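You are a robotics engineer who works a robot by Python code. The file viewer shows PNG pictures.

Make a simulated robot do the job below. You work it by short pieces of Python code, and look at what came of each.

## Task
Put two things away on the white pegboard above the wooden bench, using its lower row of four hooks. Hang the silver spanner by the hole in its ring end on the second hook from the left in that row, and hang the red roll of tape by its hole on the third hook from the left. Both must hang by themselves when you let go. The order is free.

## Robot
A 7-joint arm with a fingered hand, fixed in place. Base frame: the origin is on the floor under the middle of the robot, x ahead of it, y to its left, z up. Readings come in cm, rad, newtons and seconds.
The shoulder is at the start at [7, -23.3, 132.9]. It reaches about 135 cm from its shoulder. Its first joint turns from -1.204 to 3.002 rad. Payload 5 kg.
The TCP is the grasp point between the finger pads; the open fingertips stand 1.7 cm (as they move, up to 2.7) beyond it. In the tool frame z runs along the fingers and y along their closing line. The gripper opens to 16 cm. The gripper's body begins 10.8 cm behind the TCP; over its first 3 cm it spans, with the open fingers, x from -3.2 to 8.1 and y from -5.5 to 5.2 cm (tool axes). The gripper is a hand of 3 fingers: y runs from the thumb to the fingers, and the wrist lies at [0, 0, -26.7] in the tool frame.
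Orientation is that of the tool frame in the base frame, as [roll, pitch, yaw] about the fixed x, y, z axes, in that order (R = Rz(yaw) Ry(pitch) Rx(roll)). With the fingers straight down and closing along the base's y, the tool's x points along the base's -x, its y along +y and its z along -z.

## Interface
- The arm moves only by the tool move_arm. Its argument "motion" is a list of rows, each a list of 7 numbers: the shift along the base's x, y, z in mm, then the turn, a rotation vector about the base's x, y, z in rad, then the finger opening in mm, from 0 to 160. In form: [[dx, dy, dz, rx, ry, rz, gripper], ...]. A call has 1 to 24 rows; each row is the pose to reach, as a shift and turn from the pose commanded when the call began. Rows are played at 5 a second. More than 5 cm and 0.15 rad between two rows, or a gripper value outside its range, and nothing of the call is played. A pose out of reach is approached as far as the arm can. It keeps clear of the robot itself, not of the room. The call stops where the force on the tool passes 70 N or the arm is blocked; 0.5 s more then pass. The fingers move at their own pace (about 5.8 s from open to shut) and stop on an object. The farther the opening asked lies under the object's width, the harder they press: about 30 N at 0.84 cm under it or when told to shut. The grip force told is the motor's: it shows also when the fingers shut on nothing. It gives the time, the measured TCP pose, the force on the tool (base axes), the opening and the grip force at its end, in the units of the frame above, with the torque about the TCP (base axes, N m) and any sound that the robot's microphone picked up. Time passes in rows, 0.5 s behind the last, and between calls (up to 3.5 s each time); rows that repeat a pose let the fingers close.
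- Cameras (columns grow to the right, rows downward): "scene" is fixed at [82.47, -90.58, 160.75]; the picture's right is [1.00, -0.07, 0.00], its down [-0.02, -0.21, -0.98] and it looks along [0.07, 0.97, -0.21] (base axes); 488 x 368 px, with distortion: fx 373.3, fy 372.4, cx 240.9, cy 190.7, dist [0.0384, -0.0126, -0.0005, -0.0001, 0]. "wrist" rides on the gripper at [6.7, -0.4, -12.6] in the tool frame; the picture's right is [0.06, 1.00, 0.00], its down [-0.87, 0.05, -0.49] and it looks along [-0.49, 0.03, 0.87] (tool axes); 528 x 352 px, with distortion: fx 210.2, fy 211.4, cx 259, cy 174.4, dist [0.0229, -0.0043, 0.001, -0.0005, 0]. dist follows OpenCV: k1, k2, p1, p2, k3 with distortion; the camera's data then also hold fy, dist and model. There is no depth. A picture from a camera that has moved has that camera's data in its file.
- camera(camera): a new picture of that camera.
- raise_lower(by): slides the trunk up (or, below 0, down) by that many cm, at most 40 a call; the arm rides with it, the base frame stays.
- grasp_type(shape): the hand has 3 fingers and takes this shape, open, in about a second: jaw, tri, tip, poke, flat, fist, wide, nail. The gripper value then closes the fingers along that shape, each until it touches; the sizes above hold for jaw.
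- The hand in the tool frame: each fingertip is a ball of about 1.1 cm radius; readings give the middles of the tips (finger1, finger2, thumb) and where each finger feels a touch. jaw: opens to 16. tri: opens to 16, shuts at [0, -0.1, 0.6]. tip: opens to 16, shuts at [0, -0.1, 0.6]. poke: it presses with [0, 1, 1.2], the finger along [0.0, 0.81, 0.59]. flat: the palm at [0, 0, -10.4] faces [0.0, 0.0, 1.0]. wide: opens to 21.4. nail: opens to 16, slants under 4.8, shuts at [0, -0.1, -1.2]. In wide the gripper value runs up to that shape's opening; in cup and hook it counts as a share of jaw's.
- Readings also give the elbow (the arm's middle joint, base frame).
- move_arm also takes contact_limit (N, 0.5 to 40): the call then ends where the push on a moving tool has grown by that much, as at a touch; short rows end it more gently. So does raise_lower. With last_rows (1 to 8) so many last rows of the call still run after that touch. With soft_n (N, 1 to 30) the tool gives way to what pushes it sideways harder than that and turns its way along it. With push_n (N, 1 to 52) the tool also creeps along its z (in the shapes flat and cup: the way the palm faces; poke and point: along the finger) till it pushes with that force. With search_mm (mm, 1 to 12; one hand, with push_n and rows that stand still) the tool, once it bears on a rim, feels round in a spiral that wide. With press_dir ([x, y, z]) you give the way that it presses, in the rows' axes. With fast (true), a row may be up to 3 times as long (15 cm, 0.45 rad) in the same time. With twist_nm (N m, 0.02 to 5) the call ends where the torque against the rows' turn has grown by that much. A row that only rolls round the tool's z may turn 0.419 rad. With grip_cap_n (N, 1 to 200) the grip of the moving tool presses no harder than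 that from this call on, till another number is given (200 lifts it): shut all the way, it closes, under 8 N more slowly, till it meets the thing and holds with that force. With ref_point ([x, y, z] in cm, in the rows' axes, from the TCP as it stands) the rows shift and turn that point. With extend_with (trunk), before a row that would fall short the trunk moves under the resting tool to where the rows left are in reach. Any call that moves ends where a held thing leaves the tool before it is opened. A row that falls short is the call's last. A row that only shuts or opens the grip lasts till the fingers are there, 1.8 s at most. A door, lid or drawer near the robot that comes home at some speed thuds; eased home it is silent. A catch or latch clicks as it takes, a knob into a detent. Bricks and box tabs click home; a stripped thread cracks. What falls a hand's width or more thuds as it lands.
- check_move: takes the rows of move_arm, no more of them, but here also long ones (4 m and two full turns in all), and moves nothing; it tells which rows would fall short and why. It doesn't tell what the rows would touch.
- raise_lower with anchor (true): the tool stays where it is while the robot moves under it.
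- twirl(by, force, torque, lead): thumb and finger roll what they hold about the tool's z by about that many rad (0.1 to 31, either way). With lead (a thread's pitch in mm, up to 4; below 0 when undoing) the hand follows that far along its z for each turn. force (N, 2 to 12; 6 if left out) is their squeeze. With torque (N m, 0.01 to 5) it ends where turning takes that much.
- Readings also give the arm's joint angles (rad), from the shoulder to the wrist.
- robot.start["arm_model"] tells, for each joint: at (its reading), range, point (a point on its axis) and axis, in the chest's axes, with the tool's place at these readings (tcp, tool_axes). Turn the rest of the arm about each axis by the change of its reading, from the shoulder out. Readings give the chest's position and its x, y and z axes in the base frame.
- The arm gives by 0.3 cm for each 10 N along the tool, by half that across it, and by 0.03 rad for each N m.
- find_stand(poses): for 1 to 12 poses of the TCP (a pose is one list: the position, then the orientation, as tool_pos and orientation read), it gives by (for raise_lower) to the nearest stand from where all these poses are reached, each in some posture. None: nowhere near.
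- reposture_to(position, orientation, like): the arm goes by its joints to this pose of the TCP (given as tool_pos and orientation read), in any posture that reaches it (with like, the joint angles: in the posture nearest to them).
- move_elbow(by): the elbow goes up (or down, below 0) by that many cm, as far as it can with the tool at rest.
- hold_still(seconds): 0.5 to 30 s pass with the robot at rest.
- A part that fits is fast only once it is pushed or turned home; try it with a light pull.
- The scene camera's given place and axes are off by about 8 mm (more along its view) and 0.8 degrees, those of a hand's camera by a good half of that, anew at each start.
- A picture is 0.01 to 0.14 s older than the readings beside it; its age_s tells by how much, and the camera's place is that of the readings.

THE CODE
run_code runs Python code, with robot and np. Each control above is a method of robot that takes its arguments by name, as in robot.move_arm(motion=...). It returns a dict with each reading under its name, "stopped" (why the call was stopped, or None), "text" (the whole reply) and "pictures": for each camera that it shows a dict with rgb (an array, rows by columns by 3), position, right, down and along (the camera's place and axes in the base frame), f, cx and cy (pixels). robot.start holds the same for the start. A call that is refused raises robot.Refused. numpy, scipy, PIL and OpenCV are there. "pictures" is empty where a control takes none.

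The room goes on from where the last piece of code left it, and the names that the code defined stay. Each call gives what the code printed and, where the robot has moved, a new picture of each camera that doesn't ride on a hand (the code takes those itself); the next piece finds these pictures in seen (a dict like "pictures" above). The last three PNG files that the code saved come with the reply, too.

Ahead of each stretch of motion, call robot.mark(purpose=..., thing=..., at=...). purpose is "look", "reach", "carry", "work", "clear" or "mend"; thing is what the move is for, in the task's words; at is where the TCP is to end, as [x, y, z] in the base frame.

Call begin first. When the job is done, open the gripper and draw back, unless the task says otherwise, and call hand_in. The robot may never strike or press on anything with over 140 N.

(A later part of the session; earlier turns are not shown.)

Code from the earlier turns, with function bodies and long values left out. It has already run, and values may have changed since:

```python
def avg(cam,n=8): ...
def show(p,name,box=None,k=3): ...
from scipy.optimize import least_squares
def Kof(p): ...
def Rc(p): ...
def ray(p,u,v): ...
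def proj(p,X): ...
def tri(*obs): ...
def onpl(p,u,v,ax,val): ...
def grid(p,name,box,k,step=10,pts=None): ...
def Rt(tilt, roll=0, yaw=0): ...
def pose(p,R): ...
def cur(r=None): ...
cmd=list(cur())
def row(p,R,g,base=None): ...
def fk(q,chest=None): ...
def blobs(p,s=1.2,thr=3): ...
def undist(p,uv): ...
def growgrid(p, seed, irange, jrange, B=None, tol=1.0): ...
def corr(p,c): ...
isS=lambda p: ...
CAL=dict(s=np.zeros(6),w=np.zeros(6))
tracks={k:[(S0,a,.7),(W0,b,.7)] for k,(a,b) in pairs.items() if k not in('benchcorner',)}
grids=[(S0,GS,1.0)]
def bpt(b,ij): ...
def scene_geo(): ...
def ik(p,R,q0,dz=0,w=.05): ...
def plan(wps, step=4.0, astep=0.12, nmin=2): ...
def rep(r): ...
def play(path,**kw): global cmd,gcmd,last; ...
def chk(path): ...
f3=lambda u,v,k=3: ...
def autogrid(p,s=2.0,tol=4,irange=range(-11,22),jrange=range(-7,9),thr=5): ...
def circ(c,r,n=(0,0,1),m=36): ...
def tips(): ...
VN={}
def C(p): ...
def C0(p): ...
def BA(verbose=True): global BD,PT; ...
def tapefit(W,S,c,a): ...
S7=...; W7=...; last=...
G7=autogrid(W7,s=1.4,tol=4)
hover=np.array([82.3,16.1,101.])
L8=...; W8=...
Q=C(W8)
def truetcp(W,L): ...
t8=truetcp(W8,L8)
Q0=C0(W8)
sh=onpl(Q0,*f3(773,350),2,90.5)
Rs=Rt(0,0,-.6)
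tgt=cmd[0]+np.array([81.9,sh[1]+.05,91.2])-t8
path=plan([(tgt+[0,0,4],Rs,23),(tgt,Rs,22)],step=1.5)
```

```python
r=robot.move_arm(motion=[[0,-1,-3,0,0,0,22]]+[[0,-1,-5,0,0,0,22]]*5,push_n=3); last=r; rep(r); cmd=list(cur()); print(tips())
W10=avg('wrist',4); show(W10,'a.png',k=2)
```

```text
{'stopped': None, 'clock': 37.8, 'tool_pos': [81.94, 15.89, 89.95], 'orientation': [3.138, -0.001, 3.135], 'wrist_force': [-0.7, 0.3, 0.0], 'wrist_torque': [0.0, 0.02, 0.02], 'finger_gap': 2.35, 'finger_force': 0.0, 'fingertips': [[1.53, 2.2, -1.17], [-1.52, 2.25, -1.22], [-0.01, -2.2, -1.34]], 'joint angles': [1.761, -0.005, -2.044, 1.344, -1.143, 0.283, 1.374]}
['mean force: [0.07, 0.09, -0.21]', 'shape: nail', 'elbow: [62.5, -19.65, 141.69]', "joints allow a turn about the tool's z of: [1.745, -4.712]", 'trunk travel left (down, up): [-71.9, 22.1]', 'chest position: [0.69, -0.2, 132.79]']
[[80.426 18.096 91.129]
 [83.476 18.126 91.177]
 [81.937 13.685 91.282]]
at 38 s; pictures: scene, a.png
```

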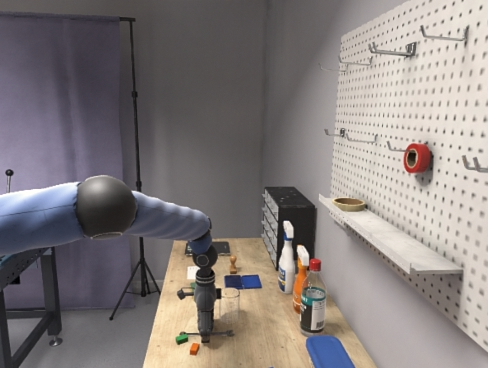

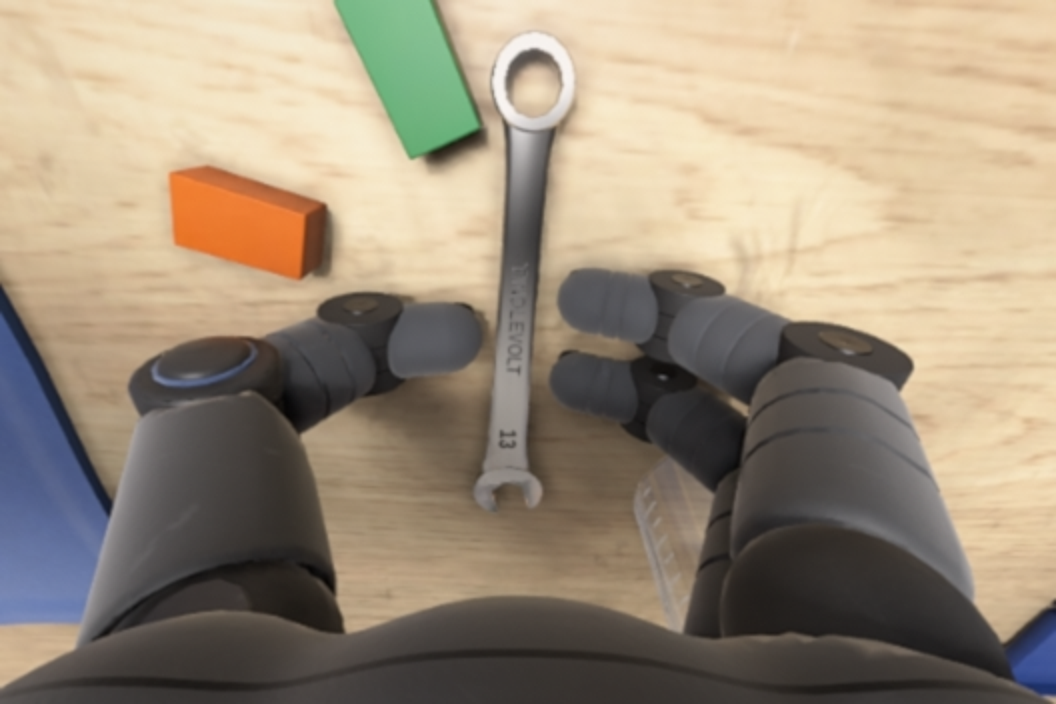

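```python
r=robot.move_arm(motion=[[0,0,0,0,0,0,22]]*4,push_n=3); last=r; rep(r)
if r['mean force'][2]>1 or r['wrist_force'][2]>2:
    r=robot.move_arm(motion=[[0,0,0,0,0,0,0]]*3,push_n=3,grip_cap_n=5); last=r; rep(r); gcmd=0
cmd=list(cur()); print(tips())
W11=avg('wrist',4); show(W11,'a.png',k=2)
```

```text
{'stopped': None, 'clock': 38.8, 'tool_pos': [81.93, 15.9, 89.89], 'orientation': [3.138, -0.001, 3.135], 'wrist_force': [0.0, -0.7, 2.6], 'wrist_torque': [-0.03, 0.0, -0.01], 'finger_gap': 2.35, 'finger_force': 0.1, 'fingertips': [[1.53, 2.2, -1.17], [-1.52, 2.25, -1.22], [-0.01, -2.2, -1.34]], 'joint angles': [1.759, -0.007, -2.044, 1.34, -1.143, 0.283, 1.372]}
['mean force: [-0.17, 0.07, 1.52]', 'shape: nail', 'touch: [[1.5, 1.83, -0.13], -, [0.01, -2.28, 0.0]]', 'elbow: [62.34, -19.58, 141.91]', "joints allow a turn about the tool's z of: [1.745, -4.712]", 'trunk travel left (down, up): [-71.9, 22.1]', 'chest position: [0.65, -0.21, 132.79]']
{'stopped': None, 'clock': 40.4, 'tool_pos': [81.94, 15.93, 89.89], 'orientation': [3.138, -0.001, 3.135], 'wrist_force': [-0.6, 0.5, 3.7], 'wrist_torque': [-0.01, -0.03, -0.02], 'finger_gap': 0.74, 'finger_force': 5.0, 'fingertips': [[1.45, 1.28, -1.11], [-1.48, 1.26, -1.15], [0.07, -1.65, -1.36]], 'joint angles': [1.759, -0.007, -2.044, 1.34, -1.143, 0.283, 1.372]}
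['mean force: [0.04, 0.31, 2.87]', 'shape: nail', 'touch: [[1.49, 0.61, -0.62], [-1.52, 0.51, -0.68], [0.02, -0.94, -0.7]]', 'elbow: [62.34, -19.58, 141.91]', "joints allow a turn about the tool's z of: [1.745, -4.712]", 'trunk travel left (down, up): [-71.9, 22.1]', 'chest position: [0.66, -0.2, 132.79]']
[[80.5   17.216 91.006]
 [83.429 17.176 91.043]
 [81.86  14.276 91.244]]
at 40 s; pictures: scene, a.png
```

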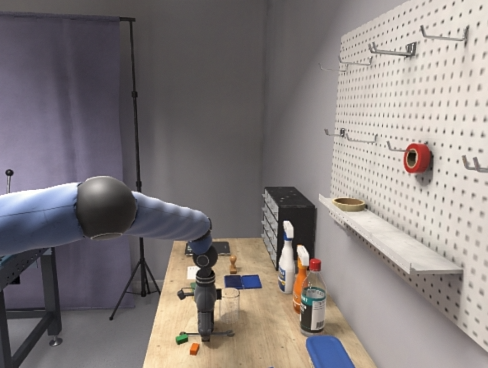

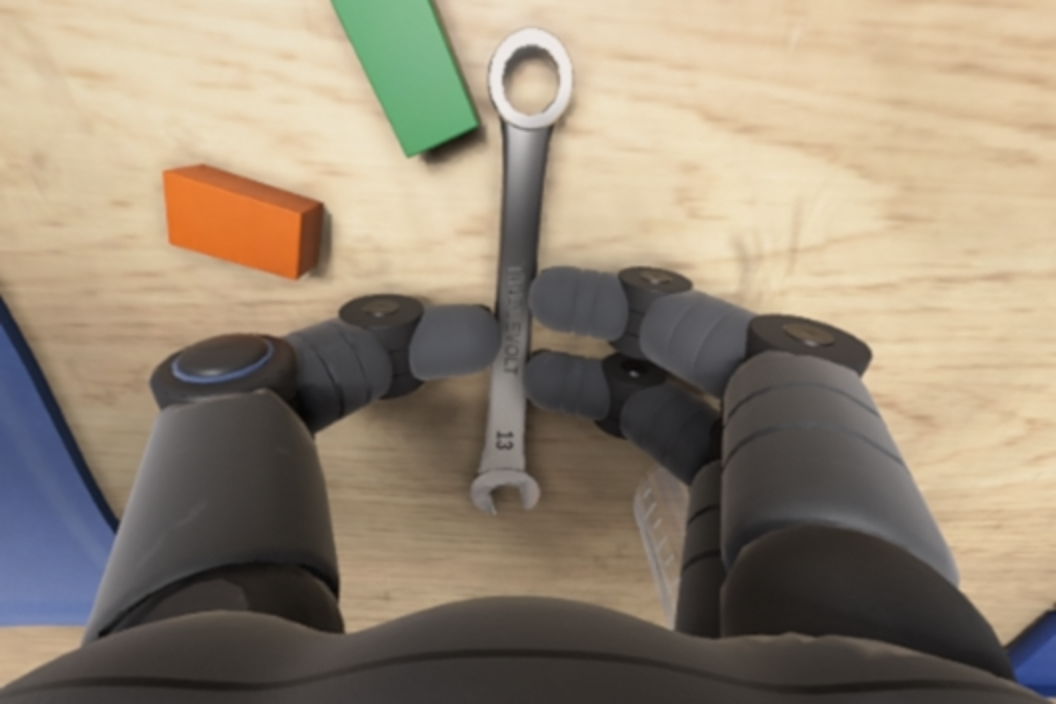

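```python
robot.mark(purpose='carry',thing='silver spanner',at=[123.5,6.5,145])
p,R=cmd
r=play([(p+[0,0,.8*i],R,0) for i in range(1,5)]); print(tips())
W12=avg('wrist',4); S12=avg('scene',4); L12=last; show(W12,'a.png',k=2); grid(S12,'b.png',(160,280,260,360),9)
```

```text
{'stopped': None, 'clock': 41.6, 'tool_pos': [82.02, 16.01, 92.79], 'orientation': [3.138, -0.001, 3.135], 'wrist_force': [0.1, 0.4, -0.9], 'wrist_torque': [-0.01, 0.0, 0.01], 'finger_gap': 0.52, 'finger_force': 5.3, 'fingertips': [[1.55, 1.2, -1.14], [-1.46, 1.24, -1.16], [0.08, -1.53, -1.3]], 'joint angles': [1.789, 0.003, -2.021, 1.356, -1.171, 0.302, 1.372]}
['shape: nail', 'touch: [[1.24, 0.54, -0.19], [-2.07, 0.53, -0.2], [-0.12, -0.73, -0.29]]', 'elbow: [61.99, -20.41, 143.63]', "joints allow a turn about the tool's z of: [1.745, -4.712]", 'trunk travel left (down, up): [-71.9, 22.1]', 'chest position: [0.69, -0.18, 132.78]']
[[80.479 17.216 93.936]
 [83.489 17.236 93.953]
 [81.931 14.476 94.085]]
at 42 s; pictures: scene, a.png, b.png
```

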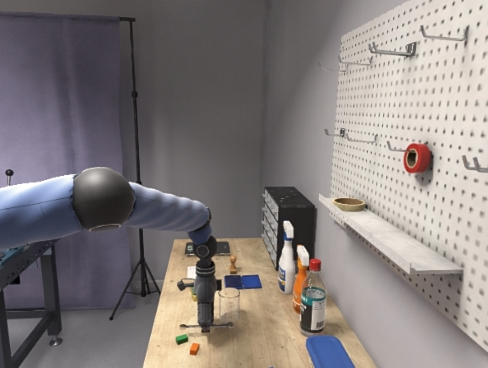

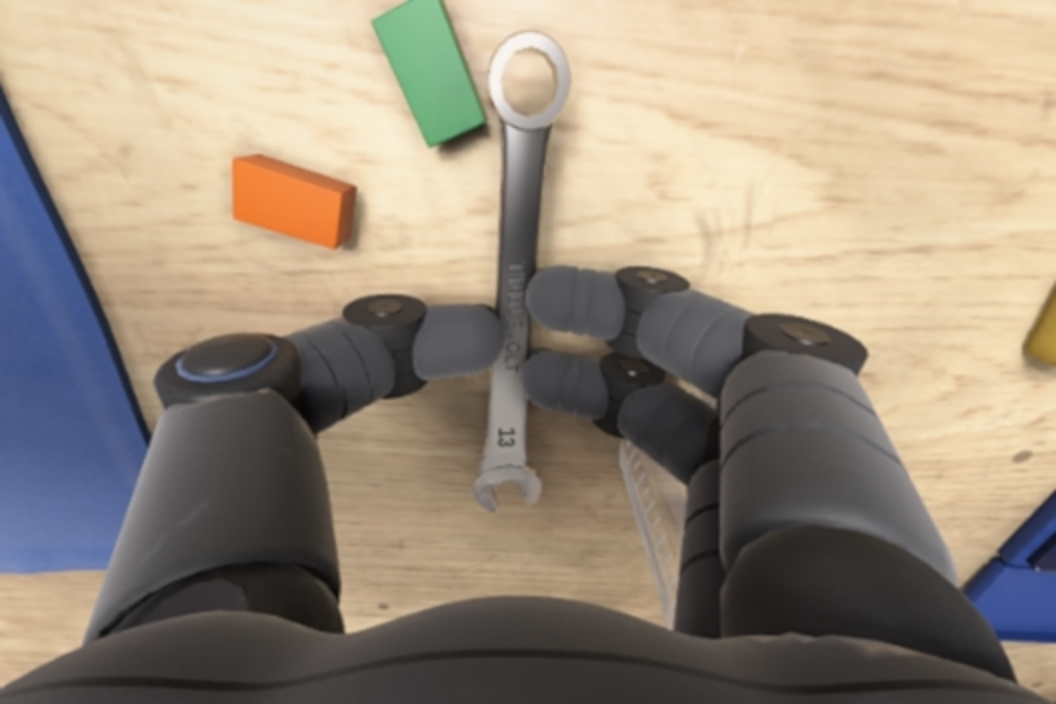

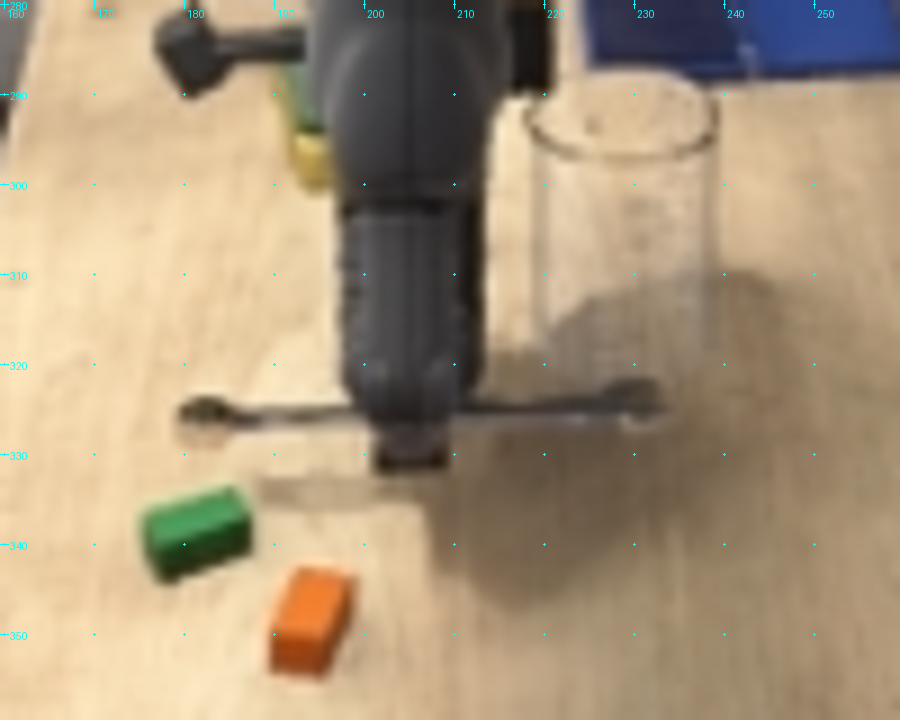

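```python
RING=np.array([7.05,-.08,-.45])
R48=Rt(48,-180); preh=np.array([117.5,6.5,156.5])-R48.apply(RING); print(preh)
w1=([82.3,15.8,108],Rt(2,-14),0)
p1=plan([([81.95,15.93,102],cmd[1],0),w1],step=2.2,astep=.1)
sv=cmd; cmd=[np.array(w1[0]),w1[1]]
p2=plan([([92,12,132],Rt(23,-95),0),([107,7,149],Rt(44,-170),0),(preh,R48,0)],step=3,astep=.14); cmd=sv
print(len(p1),len(p2))
if chk(p1+p2+[(np.array([120,6.5,152.2])-Rt(70,-180).apply(RING),Rt(70,-180),0),(np.array([124,6.5,152])-Rt(90,-180).apply(RING),Rt(90,-180),0)]):
    r=play(p1)
    if not r['stopped'] and r['finger_gap']>.4: r=play(p2)
    W13=avg('wrist'); S13=avg('scene'); L13=last
    hk=[PT[k] for k in PT if k[:2]=='h2']
    grid(W13,'a.png',(0,0,528,352),3,step=50,pts=proj(C(W13),hk)); grid(S13,'b.png',(290,100,390,190),10)
```

```text
[113.117   6.42  150.96 ]
9 24
35 would fall short: row 23 (row 23: the arm can't take that pose from this posture; short by 7.3 cm and 5.655 rad; another posture of the arm reaches the last pose; with extend_with the robot looks for a place from which the rows are in reach)
at 42 s; pictures: scene
```

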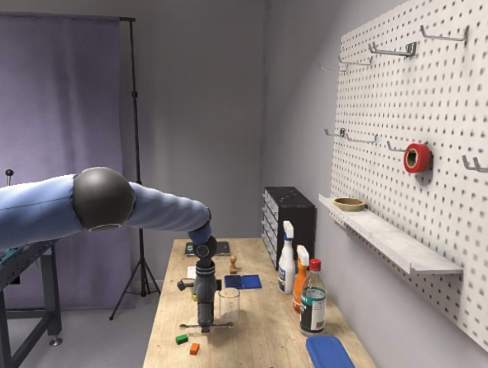

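```python
def rows(path):
    out=[];prev=np.zeros(3)
    for w in path:
        r=row(*w); v=np.array(r[3:6]); n=np.linalg.norm(v)
        if n>1e-6:
            v2=v*(1-2*np.pi/n)
            if np.linalg.norm(v2-prev)<np.linalg.norm(v-prev): v=v2
        prev=v; r[3:6]=list(map(float,v)); out.append(r)
    return out
def chk(path): 
    idx=np.unique(np.linspace(0,len(path)-1,min(24,len(path))).round().astype(int)); rs=rows(path)
    t=robot.check_move(motion=[rs[i] for i in idx])['text']; print(len(path),t.split('\n')[0]); return t.startswith('every')
if chk(p1+p2+[(np.array([120,6.5,152.2])-Rt(70,-180).apply(RING),Rt(70,-180),0),(np.array([124,6.5,152])-Rt(90,-180).apply(RING),Rt(90,-180),0)]):
    r=play(p1)
    if not r['stopped'] and r['finger_gap']>.35 and r['finger_force']>3: r=play(p2)
    W13=avg('wrist'); S13=avg('scene'); L13=last
    hk=[PT[k] for k in PT if k[:2]=='h2']
    grid(W13,'a.png',(0,0,528,352),3,step=50,pts=proj(C(W13),hk)); grid(S13,'b.png',(290,100,390,190),10)
```

```text
35 every row is in reach
{'stopped': None, 'clock': 43.7, 'tool_pos': [82.34, 15.64, 107.93], 'orientation': [-3.133, 0.036, -2.901], 'wrist_force': [0.7, -0.4, -1.2], 'wrist_torque': [-0.02, 0.02, 0.01], 'finger_gap': 0.52, 'finger_force': 4.6, 'fingertips': [[1.55, 1.2, -1.14], [-1.51, 1.14, -1.18], [0.08, -1.53, -1.3]], 'joint angles': [1.979, 0.017, -1.983, 1.4, -1.234, 0.428, 1.138]}
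['shape: nail', 'touch: [[1.38, 0.47, -0.23], [-1.93, 0.59, -0.22], [-0.07, -0.77, -0.3]]', 'elbow: [59.28, -20.93, 153.81]', "joints allow a turn about the tool's z of: [1.92, -4.538]", 'trunk travel left (down, up): [-71.9, 22.1]', 'chest position: [0.66, -0.21, 132.78]']
{'stopped': None, 'clock': 49.0, 'tool_pos': [113.22, 6.21, 150.79], 'orientation': [-3.131, -0.831, -0.008], 'wrist_force': [0.0, 1.0, -1.8], 'wrist_torque': [0.01, 0.03, -0.04], 'finger_gap': 0.52, 'finger_force': 5.0, 'fingertips': [[1.55, 1.2, -1.14], [-1.51, 1.14, -1.18], [0.08, -1.53, -1.3]], 'joint angles': [2.285, -0.045, -2.201, 0.867, -0.995, 0.286, -2.098]}
['shape: nail', 'touch: [[1.41, 0.48, -0.22], [-1.89, 0.54, -0.2], [-0.07, -0.82, -0.28]]', 'elbow: [50.84, -17.77, 167.88]', "joints allow a turn about the tool's z of: [5.76, -1.047]", 'trunk travel left (down, up): [-71.9, 22.1]', 'chest position: [0.69, -0.23, 132.83]']
at 49 s; pictures: scene, a.png, b.png
```

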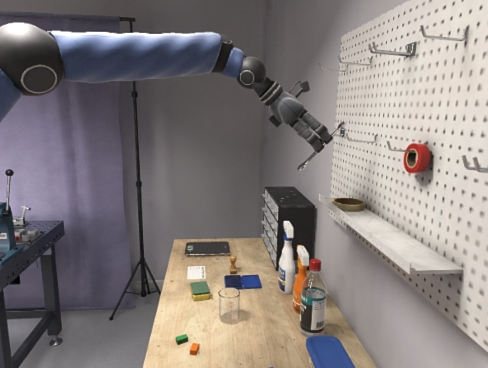

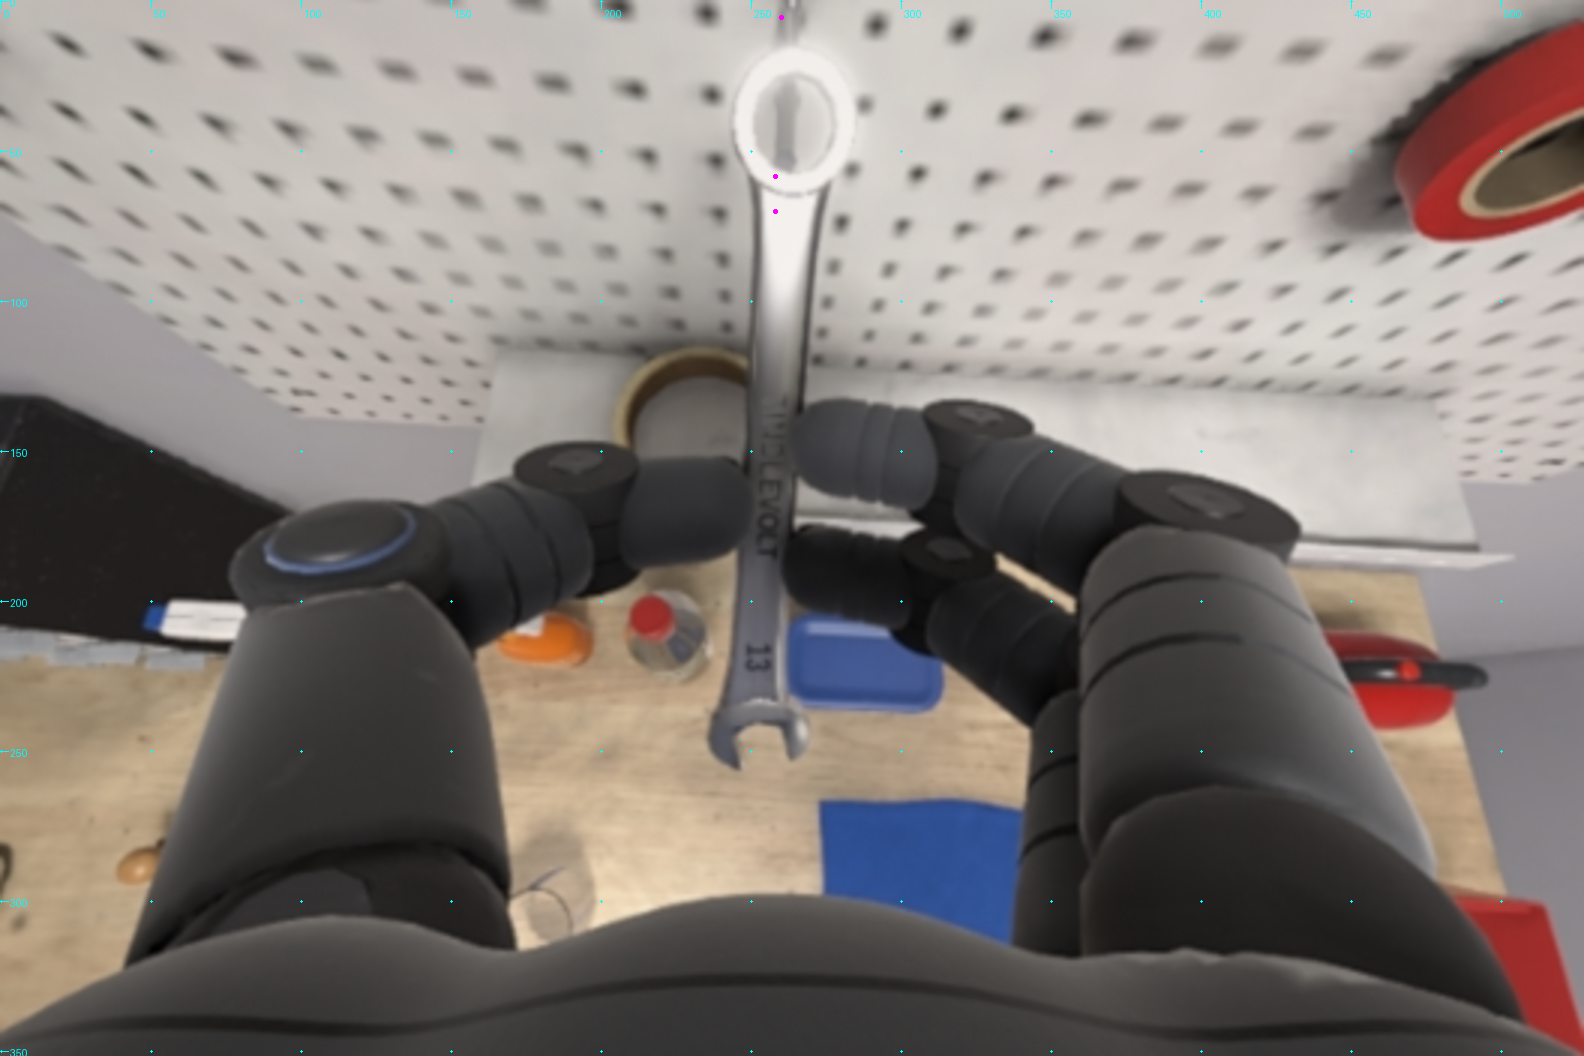

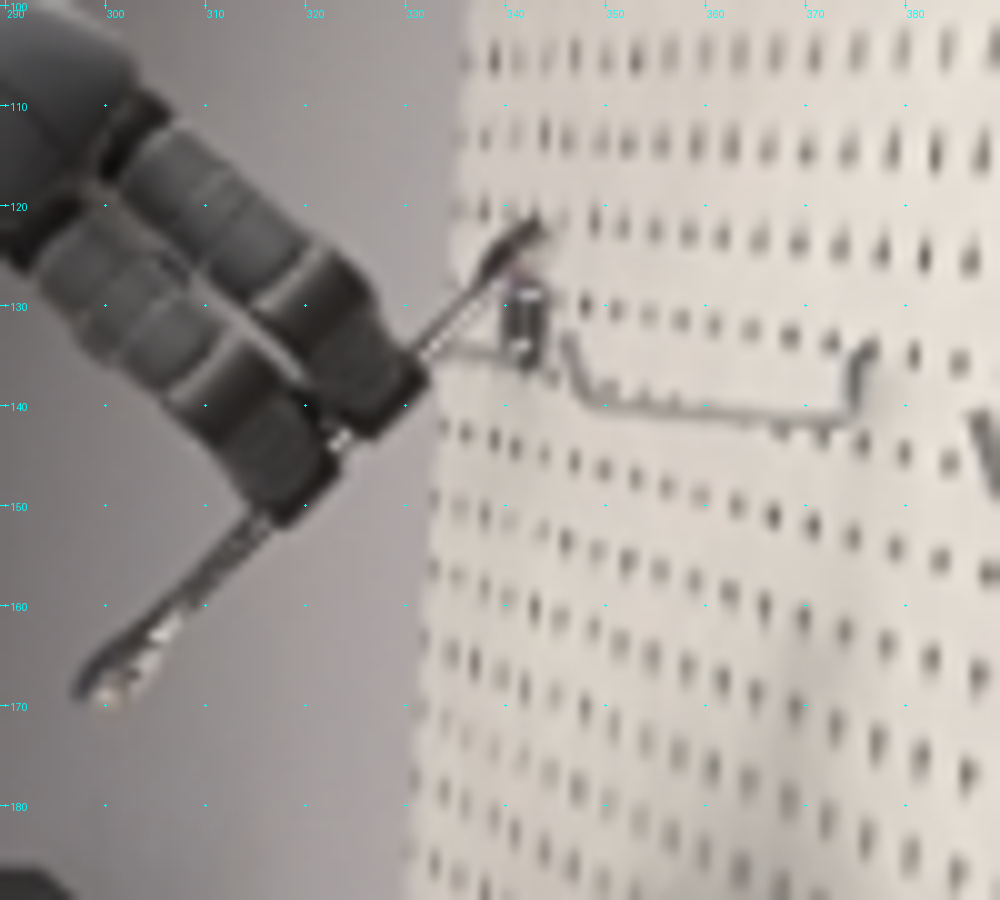

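```python
G13=autogrid(W13,s=1.4,tol=6); print(len(G13)); grids.append((W13,G13,1.0))
BA(False); print({k:PT[k] for k in PT if k[0]=='h' or k in('ring','jaw')}, VN[id(W13)])
def enh(p,lo,hi):
    q=dict(p); q['rgb']=np.clip((p['rgb'].astype(float)-lo)/(hi-lo)*255,0,255).astype(np.uint8); return q
hk=np.array([PT['h2tip'],PT['h2bend']]+[PT['h2bend']*(1-t)+PT['h2root']*t for t in (.2,.4,.6,.8,1)])
grid(enh(W13,130,255),'a.png',(230,0,300,80),12,pts=proj(C(W13),hk))
grid(enh(S13,50,230),'b.png',(325,113,365,145),24,step=5)
d=dict(S13); d['rgb']=np.clip(128+1.5*(S13['rgb'].astype(float)-S7['rgb']*S13['rgb'][105:120,350:380].mean()/S7['rgb'][105:120,350:380].mean()),0,255).astype(np.uint8); grid(d,'c.png',(325,113,365,145),24,step=5)
```

```text
113
scene [ 0.442  0.538  0.435 -0.004  0.017 -0.012] wrist [ 0.047  0.593 -0.627 -0.002 -0.002 -0.002] +- [0.057 0.072 0.074 0.002 0.002 0.001]
board [127.688 -16.487 153.801   0.001   2.545   2.535] +- [0.09  0.072 0.058 0.002 0.004 0.004]
{'ring': array([75.027, 15.816, 90.656]), 'jaw': array([89.926, 15.824, 90.445]), 'h3tip': array([119.439, -16.506, 153.918]), 'h3bend': array([120.185, -16.458, 152.249]), 'h3root': array([127.411, -16.487, 151.887]), 'h2tip': array([119.333,   6.419, 153.943]), 'h2bend': array([120.034,   6.381, 152.253]), 'h2root': array([127.297,   6.502, 151.833])} [-0.02   0.072  0.029 -0.001  0.    -0.002]
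at 49 s; pictures: a.png, b.png, c.png
```

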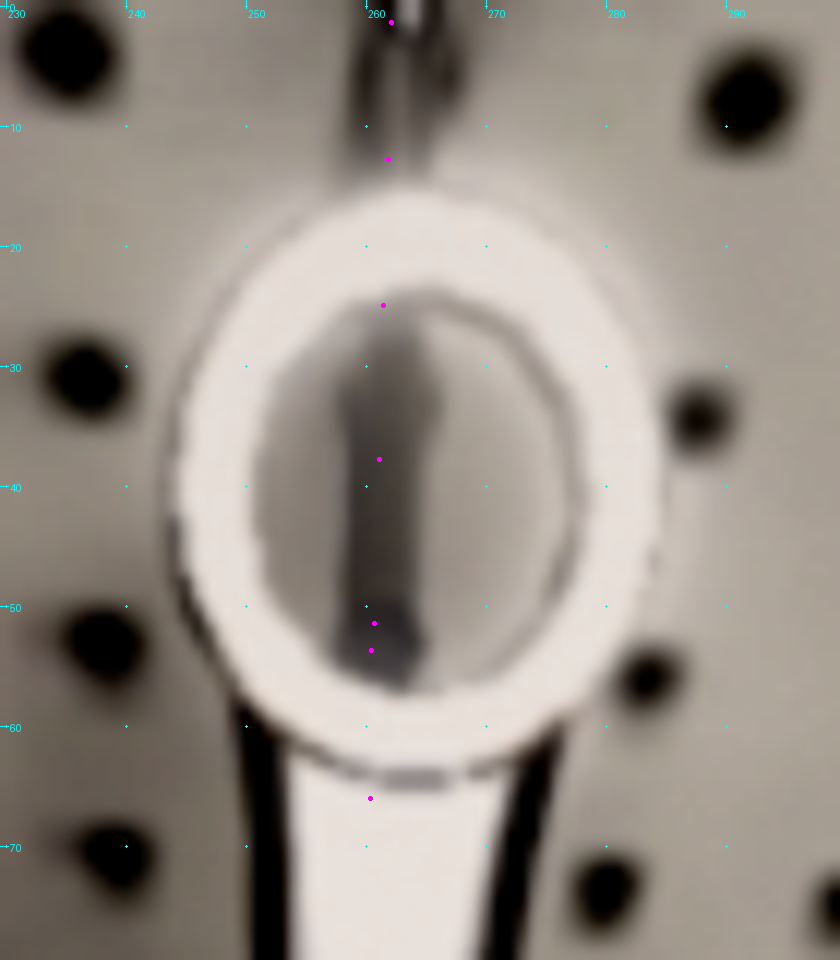

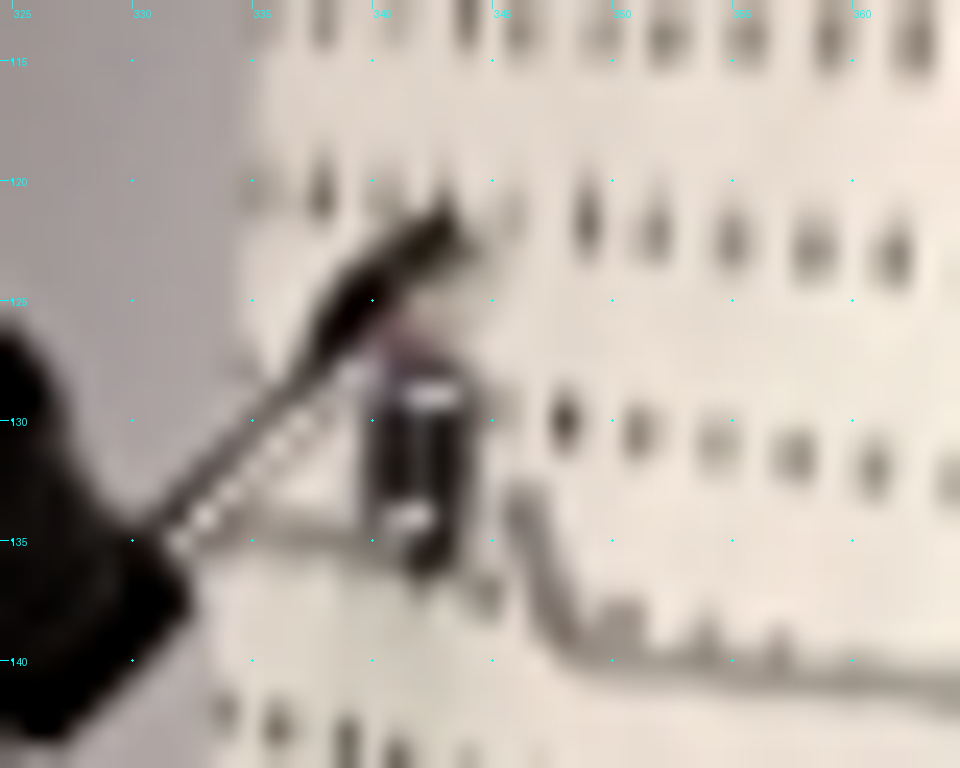

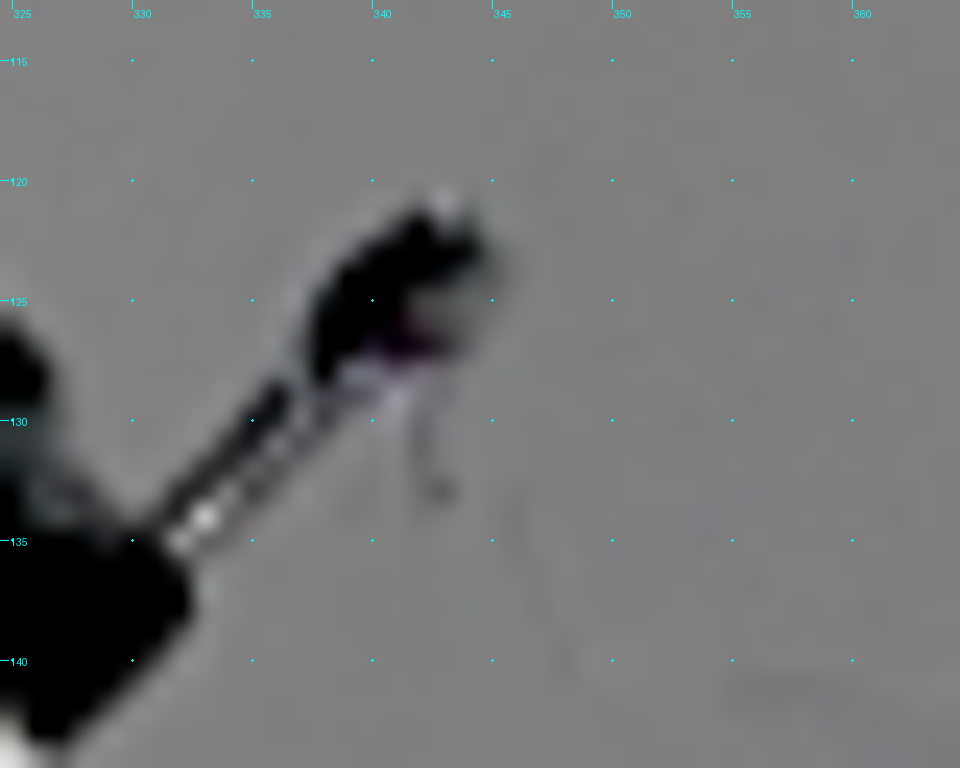

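```python
tracks['h2tip'].append((W13,(261.1,53.2),.5)); BA(False)
TIP=PT['h2tip'].copy(); BEND=PT['h2bend'].copy(); ROOT=PT['h2root'].copy()
ROOT[1]=onpl(C(W13),262.7,6,2,151.87)[1]; BEND[1]=onpl(C(W13),261.3,44,2,152.13)[1]
print(TIP,BEND,ROOT)
Xr,e=tri((C(W13),264.2,40.2),(C(S13),340.3,124.3)); print('ring face',Xr,e,np.linalg.norm(Xr-C(W13)['position']), 'tip in scene',proj(C(S13),TIP))
dirT=lambda t:np.array([np.sin(np.radians(t)),0,-np.cos(np.radians(t))])
rc=Xr+.42*dirT(38)+[0,.02,0]; RING=cmd[1].inv().apply(rc-cmd[0]); print('ring',rc,RING)
def rp(c,T,g=0): R=Rt(T,-180); return (np.array(c)-R.apply(RING),R,g)
A=TIP-.85*dirT(33)
path=plan([rp(A,48)],step=.6)
if chk(path):
    play(path,contact_limit=2); W14=avg('wrist'); S14=avg('scene'); L14=last
    grid(enh(W14,110,255),'a.png',(230,0,300,80),12); grid(enh(S14,50,230),'b.png',(325,113,365,145),24,step=5)
```

```text
scene [ 0.452  0.537  0.43  -0.004  0.017 -0.012] wrist [ 0.04   0.603 -0.624 -0.002 -0.002 -0.002] +- [0.056 0.071 0.074 0.002 0.002 0.001]
board [127.69  -16.491 153.802   0.001   2.545   2.535] +- [0.09  0.072 0.058 0.002 0.004 0.004]
[119.341   6.394 153.958] [120.035   6.395 152.256] [127.297   6.438 151.836]
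ring face [117.569   6.272 156.346] [np.float64(0.01), np.float64(0.01)] 12.843648613427677 tip in scene [346.06  133.512]
ring [117.828   6.292 156.015] [6.909 0.128 0.118]
5 every row is in reach
{'stopped': None, 'clock': 50.9, 'tool_pos': [114.27, 6.37, 149.58], 'orientation': [-3.132, -0.835, -0.009], 'wrist_force': [0.6, 0.5, 0.1], 'wrist_torque': [0.01, -0.01, 0.0], 'finger_gap': 0.52, 'finger_force': 5.0, 'fingertips': [[1.55, 1.2, -1.14], [-1.51, 1.14, -1.18], [0.08, -1.53, -1.3]], 'joint angles': [2.264, -0.052, -2.208, 0.852, -0.981, 0.278, -2.1]}
['shape: nail', 'touch: [[1.39, 0.48, -0.23], [-1.94, 0.52, -0.21], [-0.05, -0.78, -0.36]]', 'elbow: [51.12, -17.44, 166.88]', "joints allow a turn about the tool's z of: [6.283, -1.047]", 'trunk travel left (down, up): [-71.9, 22.1]', 'chest position: [0.7, -0.22, 132.83]']
at 51 s; pictures: scene, a.png, b.png
```

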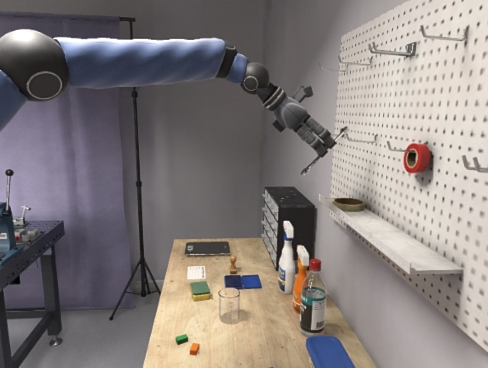

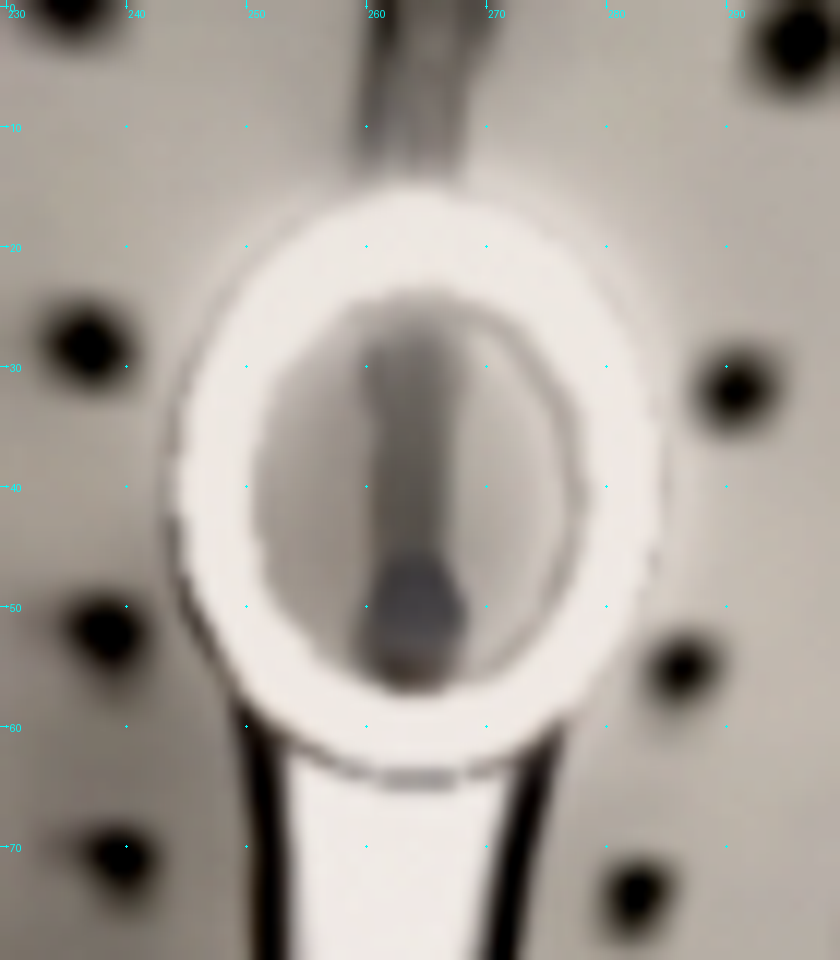

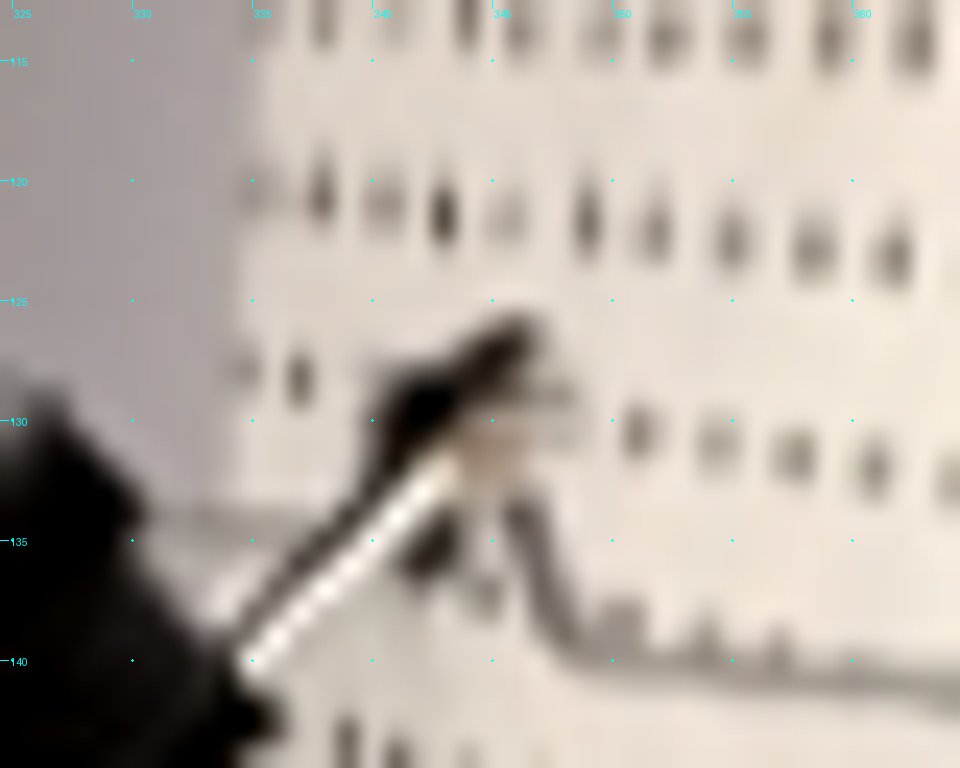

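```python
def locate(W,extra=()):
    # pose of this wrist view from the hole grid (and known hook points)
    G=autogrid(W,s=1.5,tol=6); Xs=bpt(BD,list(G)); U=np.array(list(G.values()))
    def f(v):
        q=corr(W,CAL['w']+v); return np.concatenate([v/[.1,.1,.1,.003,.003,.003],(proj(q,Xs)-U).ravel()]+[(proj(q,X)-uv)/.3 for X,uv in extra])
    so=least_squares(f,np.zeros(6),loss='soft_l1',x_scale='jac'); VN[id(W)]=so.x; print(len(G),so.x,np.sqrt((so.fun**2).mean())); return C(W)
q13=C(W13); RCAM=Rc(q13)@(rc-q13['position'])
q=locate(W14,[(TIP,(264.1,50.3))]); rc=q['position']+Rc(q).T@RCAM; print('ring now',rc,'wanted',A,proj(q,TIP),proj(C(S14),rc-.42*dirT(38)))
RING=cmd[1].inv().apply(rc-cmd[0]); print(RING)
ud=(BEND-TIP)/np.linalg.norm(BEND-TIP)
B=BEND-.45*ud
path=plan([rp(TIP-.3*ud,48),rp(TIP+.5*ud,50),rp(B,56)],step=.4,astep=.04)
if chk(path):
    play(path,contact_limit=2); W15=avg('wrist'); S15=avg('scene'); L15=last
    q=locate(W15); rc=q['position']+Rc(q).T@RCAM; print('ring now',rc,'wanted',B)
    grid(enh(W15,60,255),'a.png',(230,0,300,80),12,pts=proj(q,[TIP,BEND])); grid(enh(S15,50,230),'b.png',(325,120,365,152),24,step=5)
```

```text
109 [-0.003 -0.073  0.005  0.001 -0.001 -0.001] 0.4926717323039353
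ring now [118.874   6.465 154.836] wanted [118.878   6.394 154.671] [264.18   50.247] [343.629 128.83 ]
[7.029 0.057 0.005]
10 every row is in reach
{'stopped': None, 'clock': 53.3, 'tool_pos': [115.87, 6.5, 146.83], 'orientation': [-3.134, -0.976, -0.005], 'wrist_force': [0.7, 0.8, -0.2], 'wrist_torque': [-0.02, 0.01, 0.0], 'finger_gap': 0.52, 'finger_force': 5.3, 'fingertips': [[1.55, 1.2, -1.14], [-1.51, 1.14, -1.18], [0.0, -1.65, -1.29]], 'joint angles': [2.25, 0.005, -2.204, 1.009, -0.874, 0.052, -2.019]}
['shape: nail', 'touch: [[1.5, 0.36, -0.16], [-1.93, 0.4, -0.32], [0.11, -0.97, -0.4]]', 'elbow: [52.27, -20.53, 166.34]', "joints allow a turn about the tool's z of: [6.283, -1.222]", 'trunk travel left (down, up): [-71.9, 22.1]', 'chest position: [0.76, -0.15, 132.86]']
101 [ 0.12   0.006 -0.03   0.002  0.     0.   ] 0.5648860180211045
ring now [119.721   6.484 152.679] wanted [119.865   6.395 152.673]
at 53 s; pictures: scene, a.png, b.png
```

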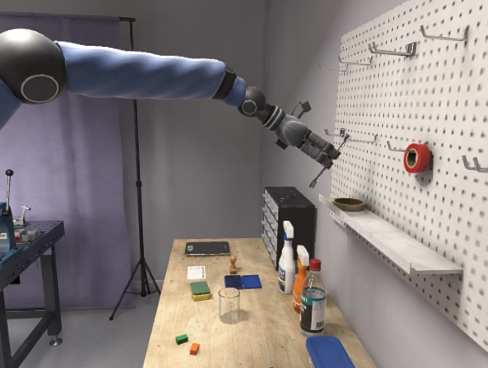

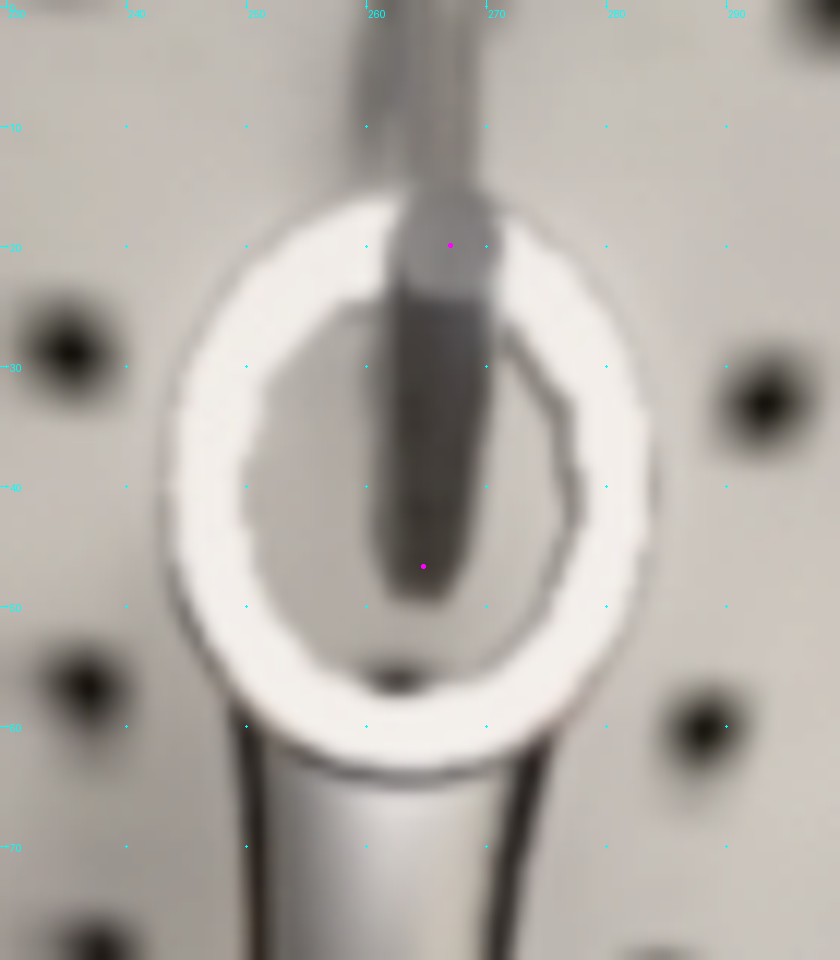

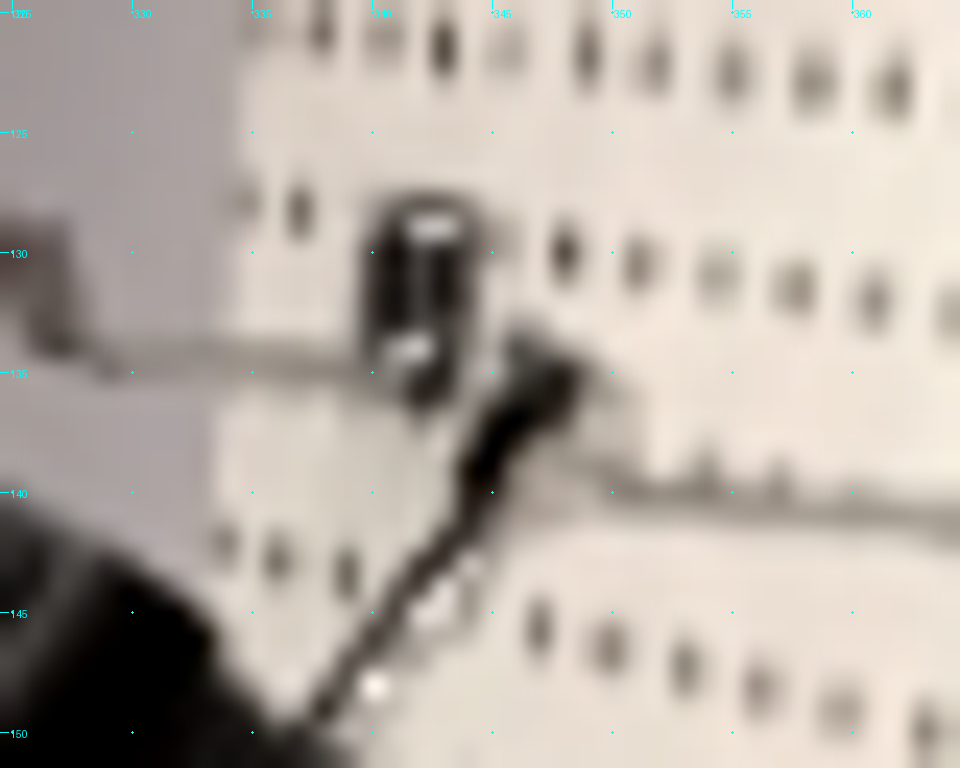

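```python
print('length below ring',onpl(C(W8),250.3,184.7,2,90.3)-PT['ring'])
RING=cmd[1].inv().apply(rc+[0,.03,0]-cmd[0]); print(RING)
def wire(x): return BEND+(ROOT-BEND)*(x-BEND[0])/(ROOT[0]-BEND[0])
E=wire(123.6)-[0,0,.12]
path=plan([rp(BEND+[.12,0,.08],64),rp(wire(120.7),73),rp(wire(122),83),rp(E,89)],step=.4,astep=.045)
if chk(path):
    play(path,contact_limit=2); W16=avg('wrist'); S16=avg('scene'); L16=last
    q=locate(W16); rc=q['position']+Rc(q).T@RCAM; print('ring now',rc,'wanted',E)
    grid(W16,'a.png',(215,0,315,100),9,pts=proj(q,[wire(rc[0]),ROOT])); grid(S16,'b.png',(300,110,420,230),8); show(W16,'c.png',k=2)
```

```text
length below ring [16.285 -0.485 -0.355]
[ 6.954 -0.062 -0.117]
22 every row is in reach
{'stopped': None, 'clock': 58.0, 'tool_pos': [123.66, 6.45, 144.79], 'orientation': [-3.138, -1.548, -0.004], 'wrist_force': [-0.2, -0.2, -0.3], 'wrist_torque': [-0.04, 0.0, 0.0], 'finger_gap': 0.46, 'finger_force': 4.8, 'fingertips': [[1.55, 1.2, -1.14], [-1.51, 1.14, -1.18], [0.0, -1.65, -1.29]], 'joint angles': [2.077, 0.07, -2.203, 1.114, -0.49, -0.672, -2.136]}
['shape: nail', 'touch: [[1.14, 0.36, -0.22], [-2.11, 0.47, -0.26], [-0.09, -0.86, -0.34]]', 'elbow: [57.45, -24.16, 158.42]', "joints allow a turn about the tool's z of: [5.411, -1.222]", 'trunk travel left (down, up): [-71.9, 22.1]', 'chest position: [0.81, -0.17, 132.81]']
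29 [ 0.119 -0.016  0.098  0.001 -0.001 -0.001] 0.7189563723250998
ring now [123.609   6.488 151.895] wanted [123.6     6.416 151.93 ]
at 58 s; pictures: scene, a.png, b.png, c.png
```

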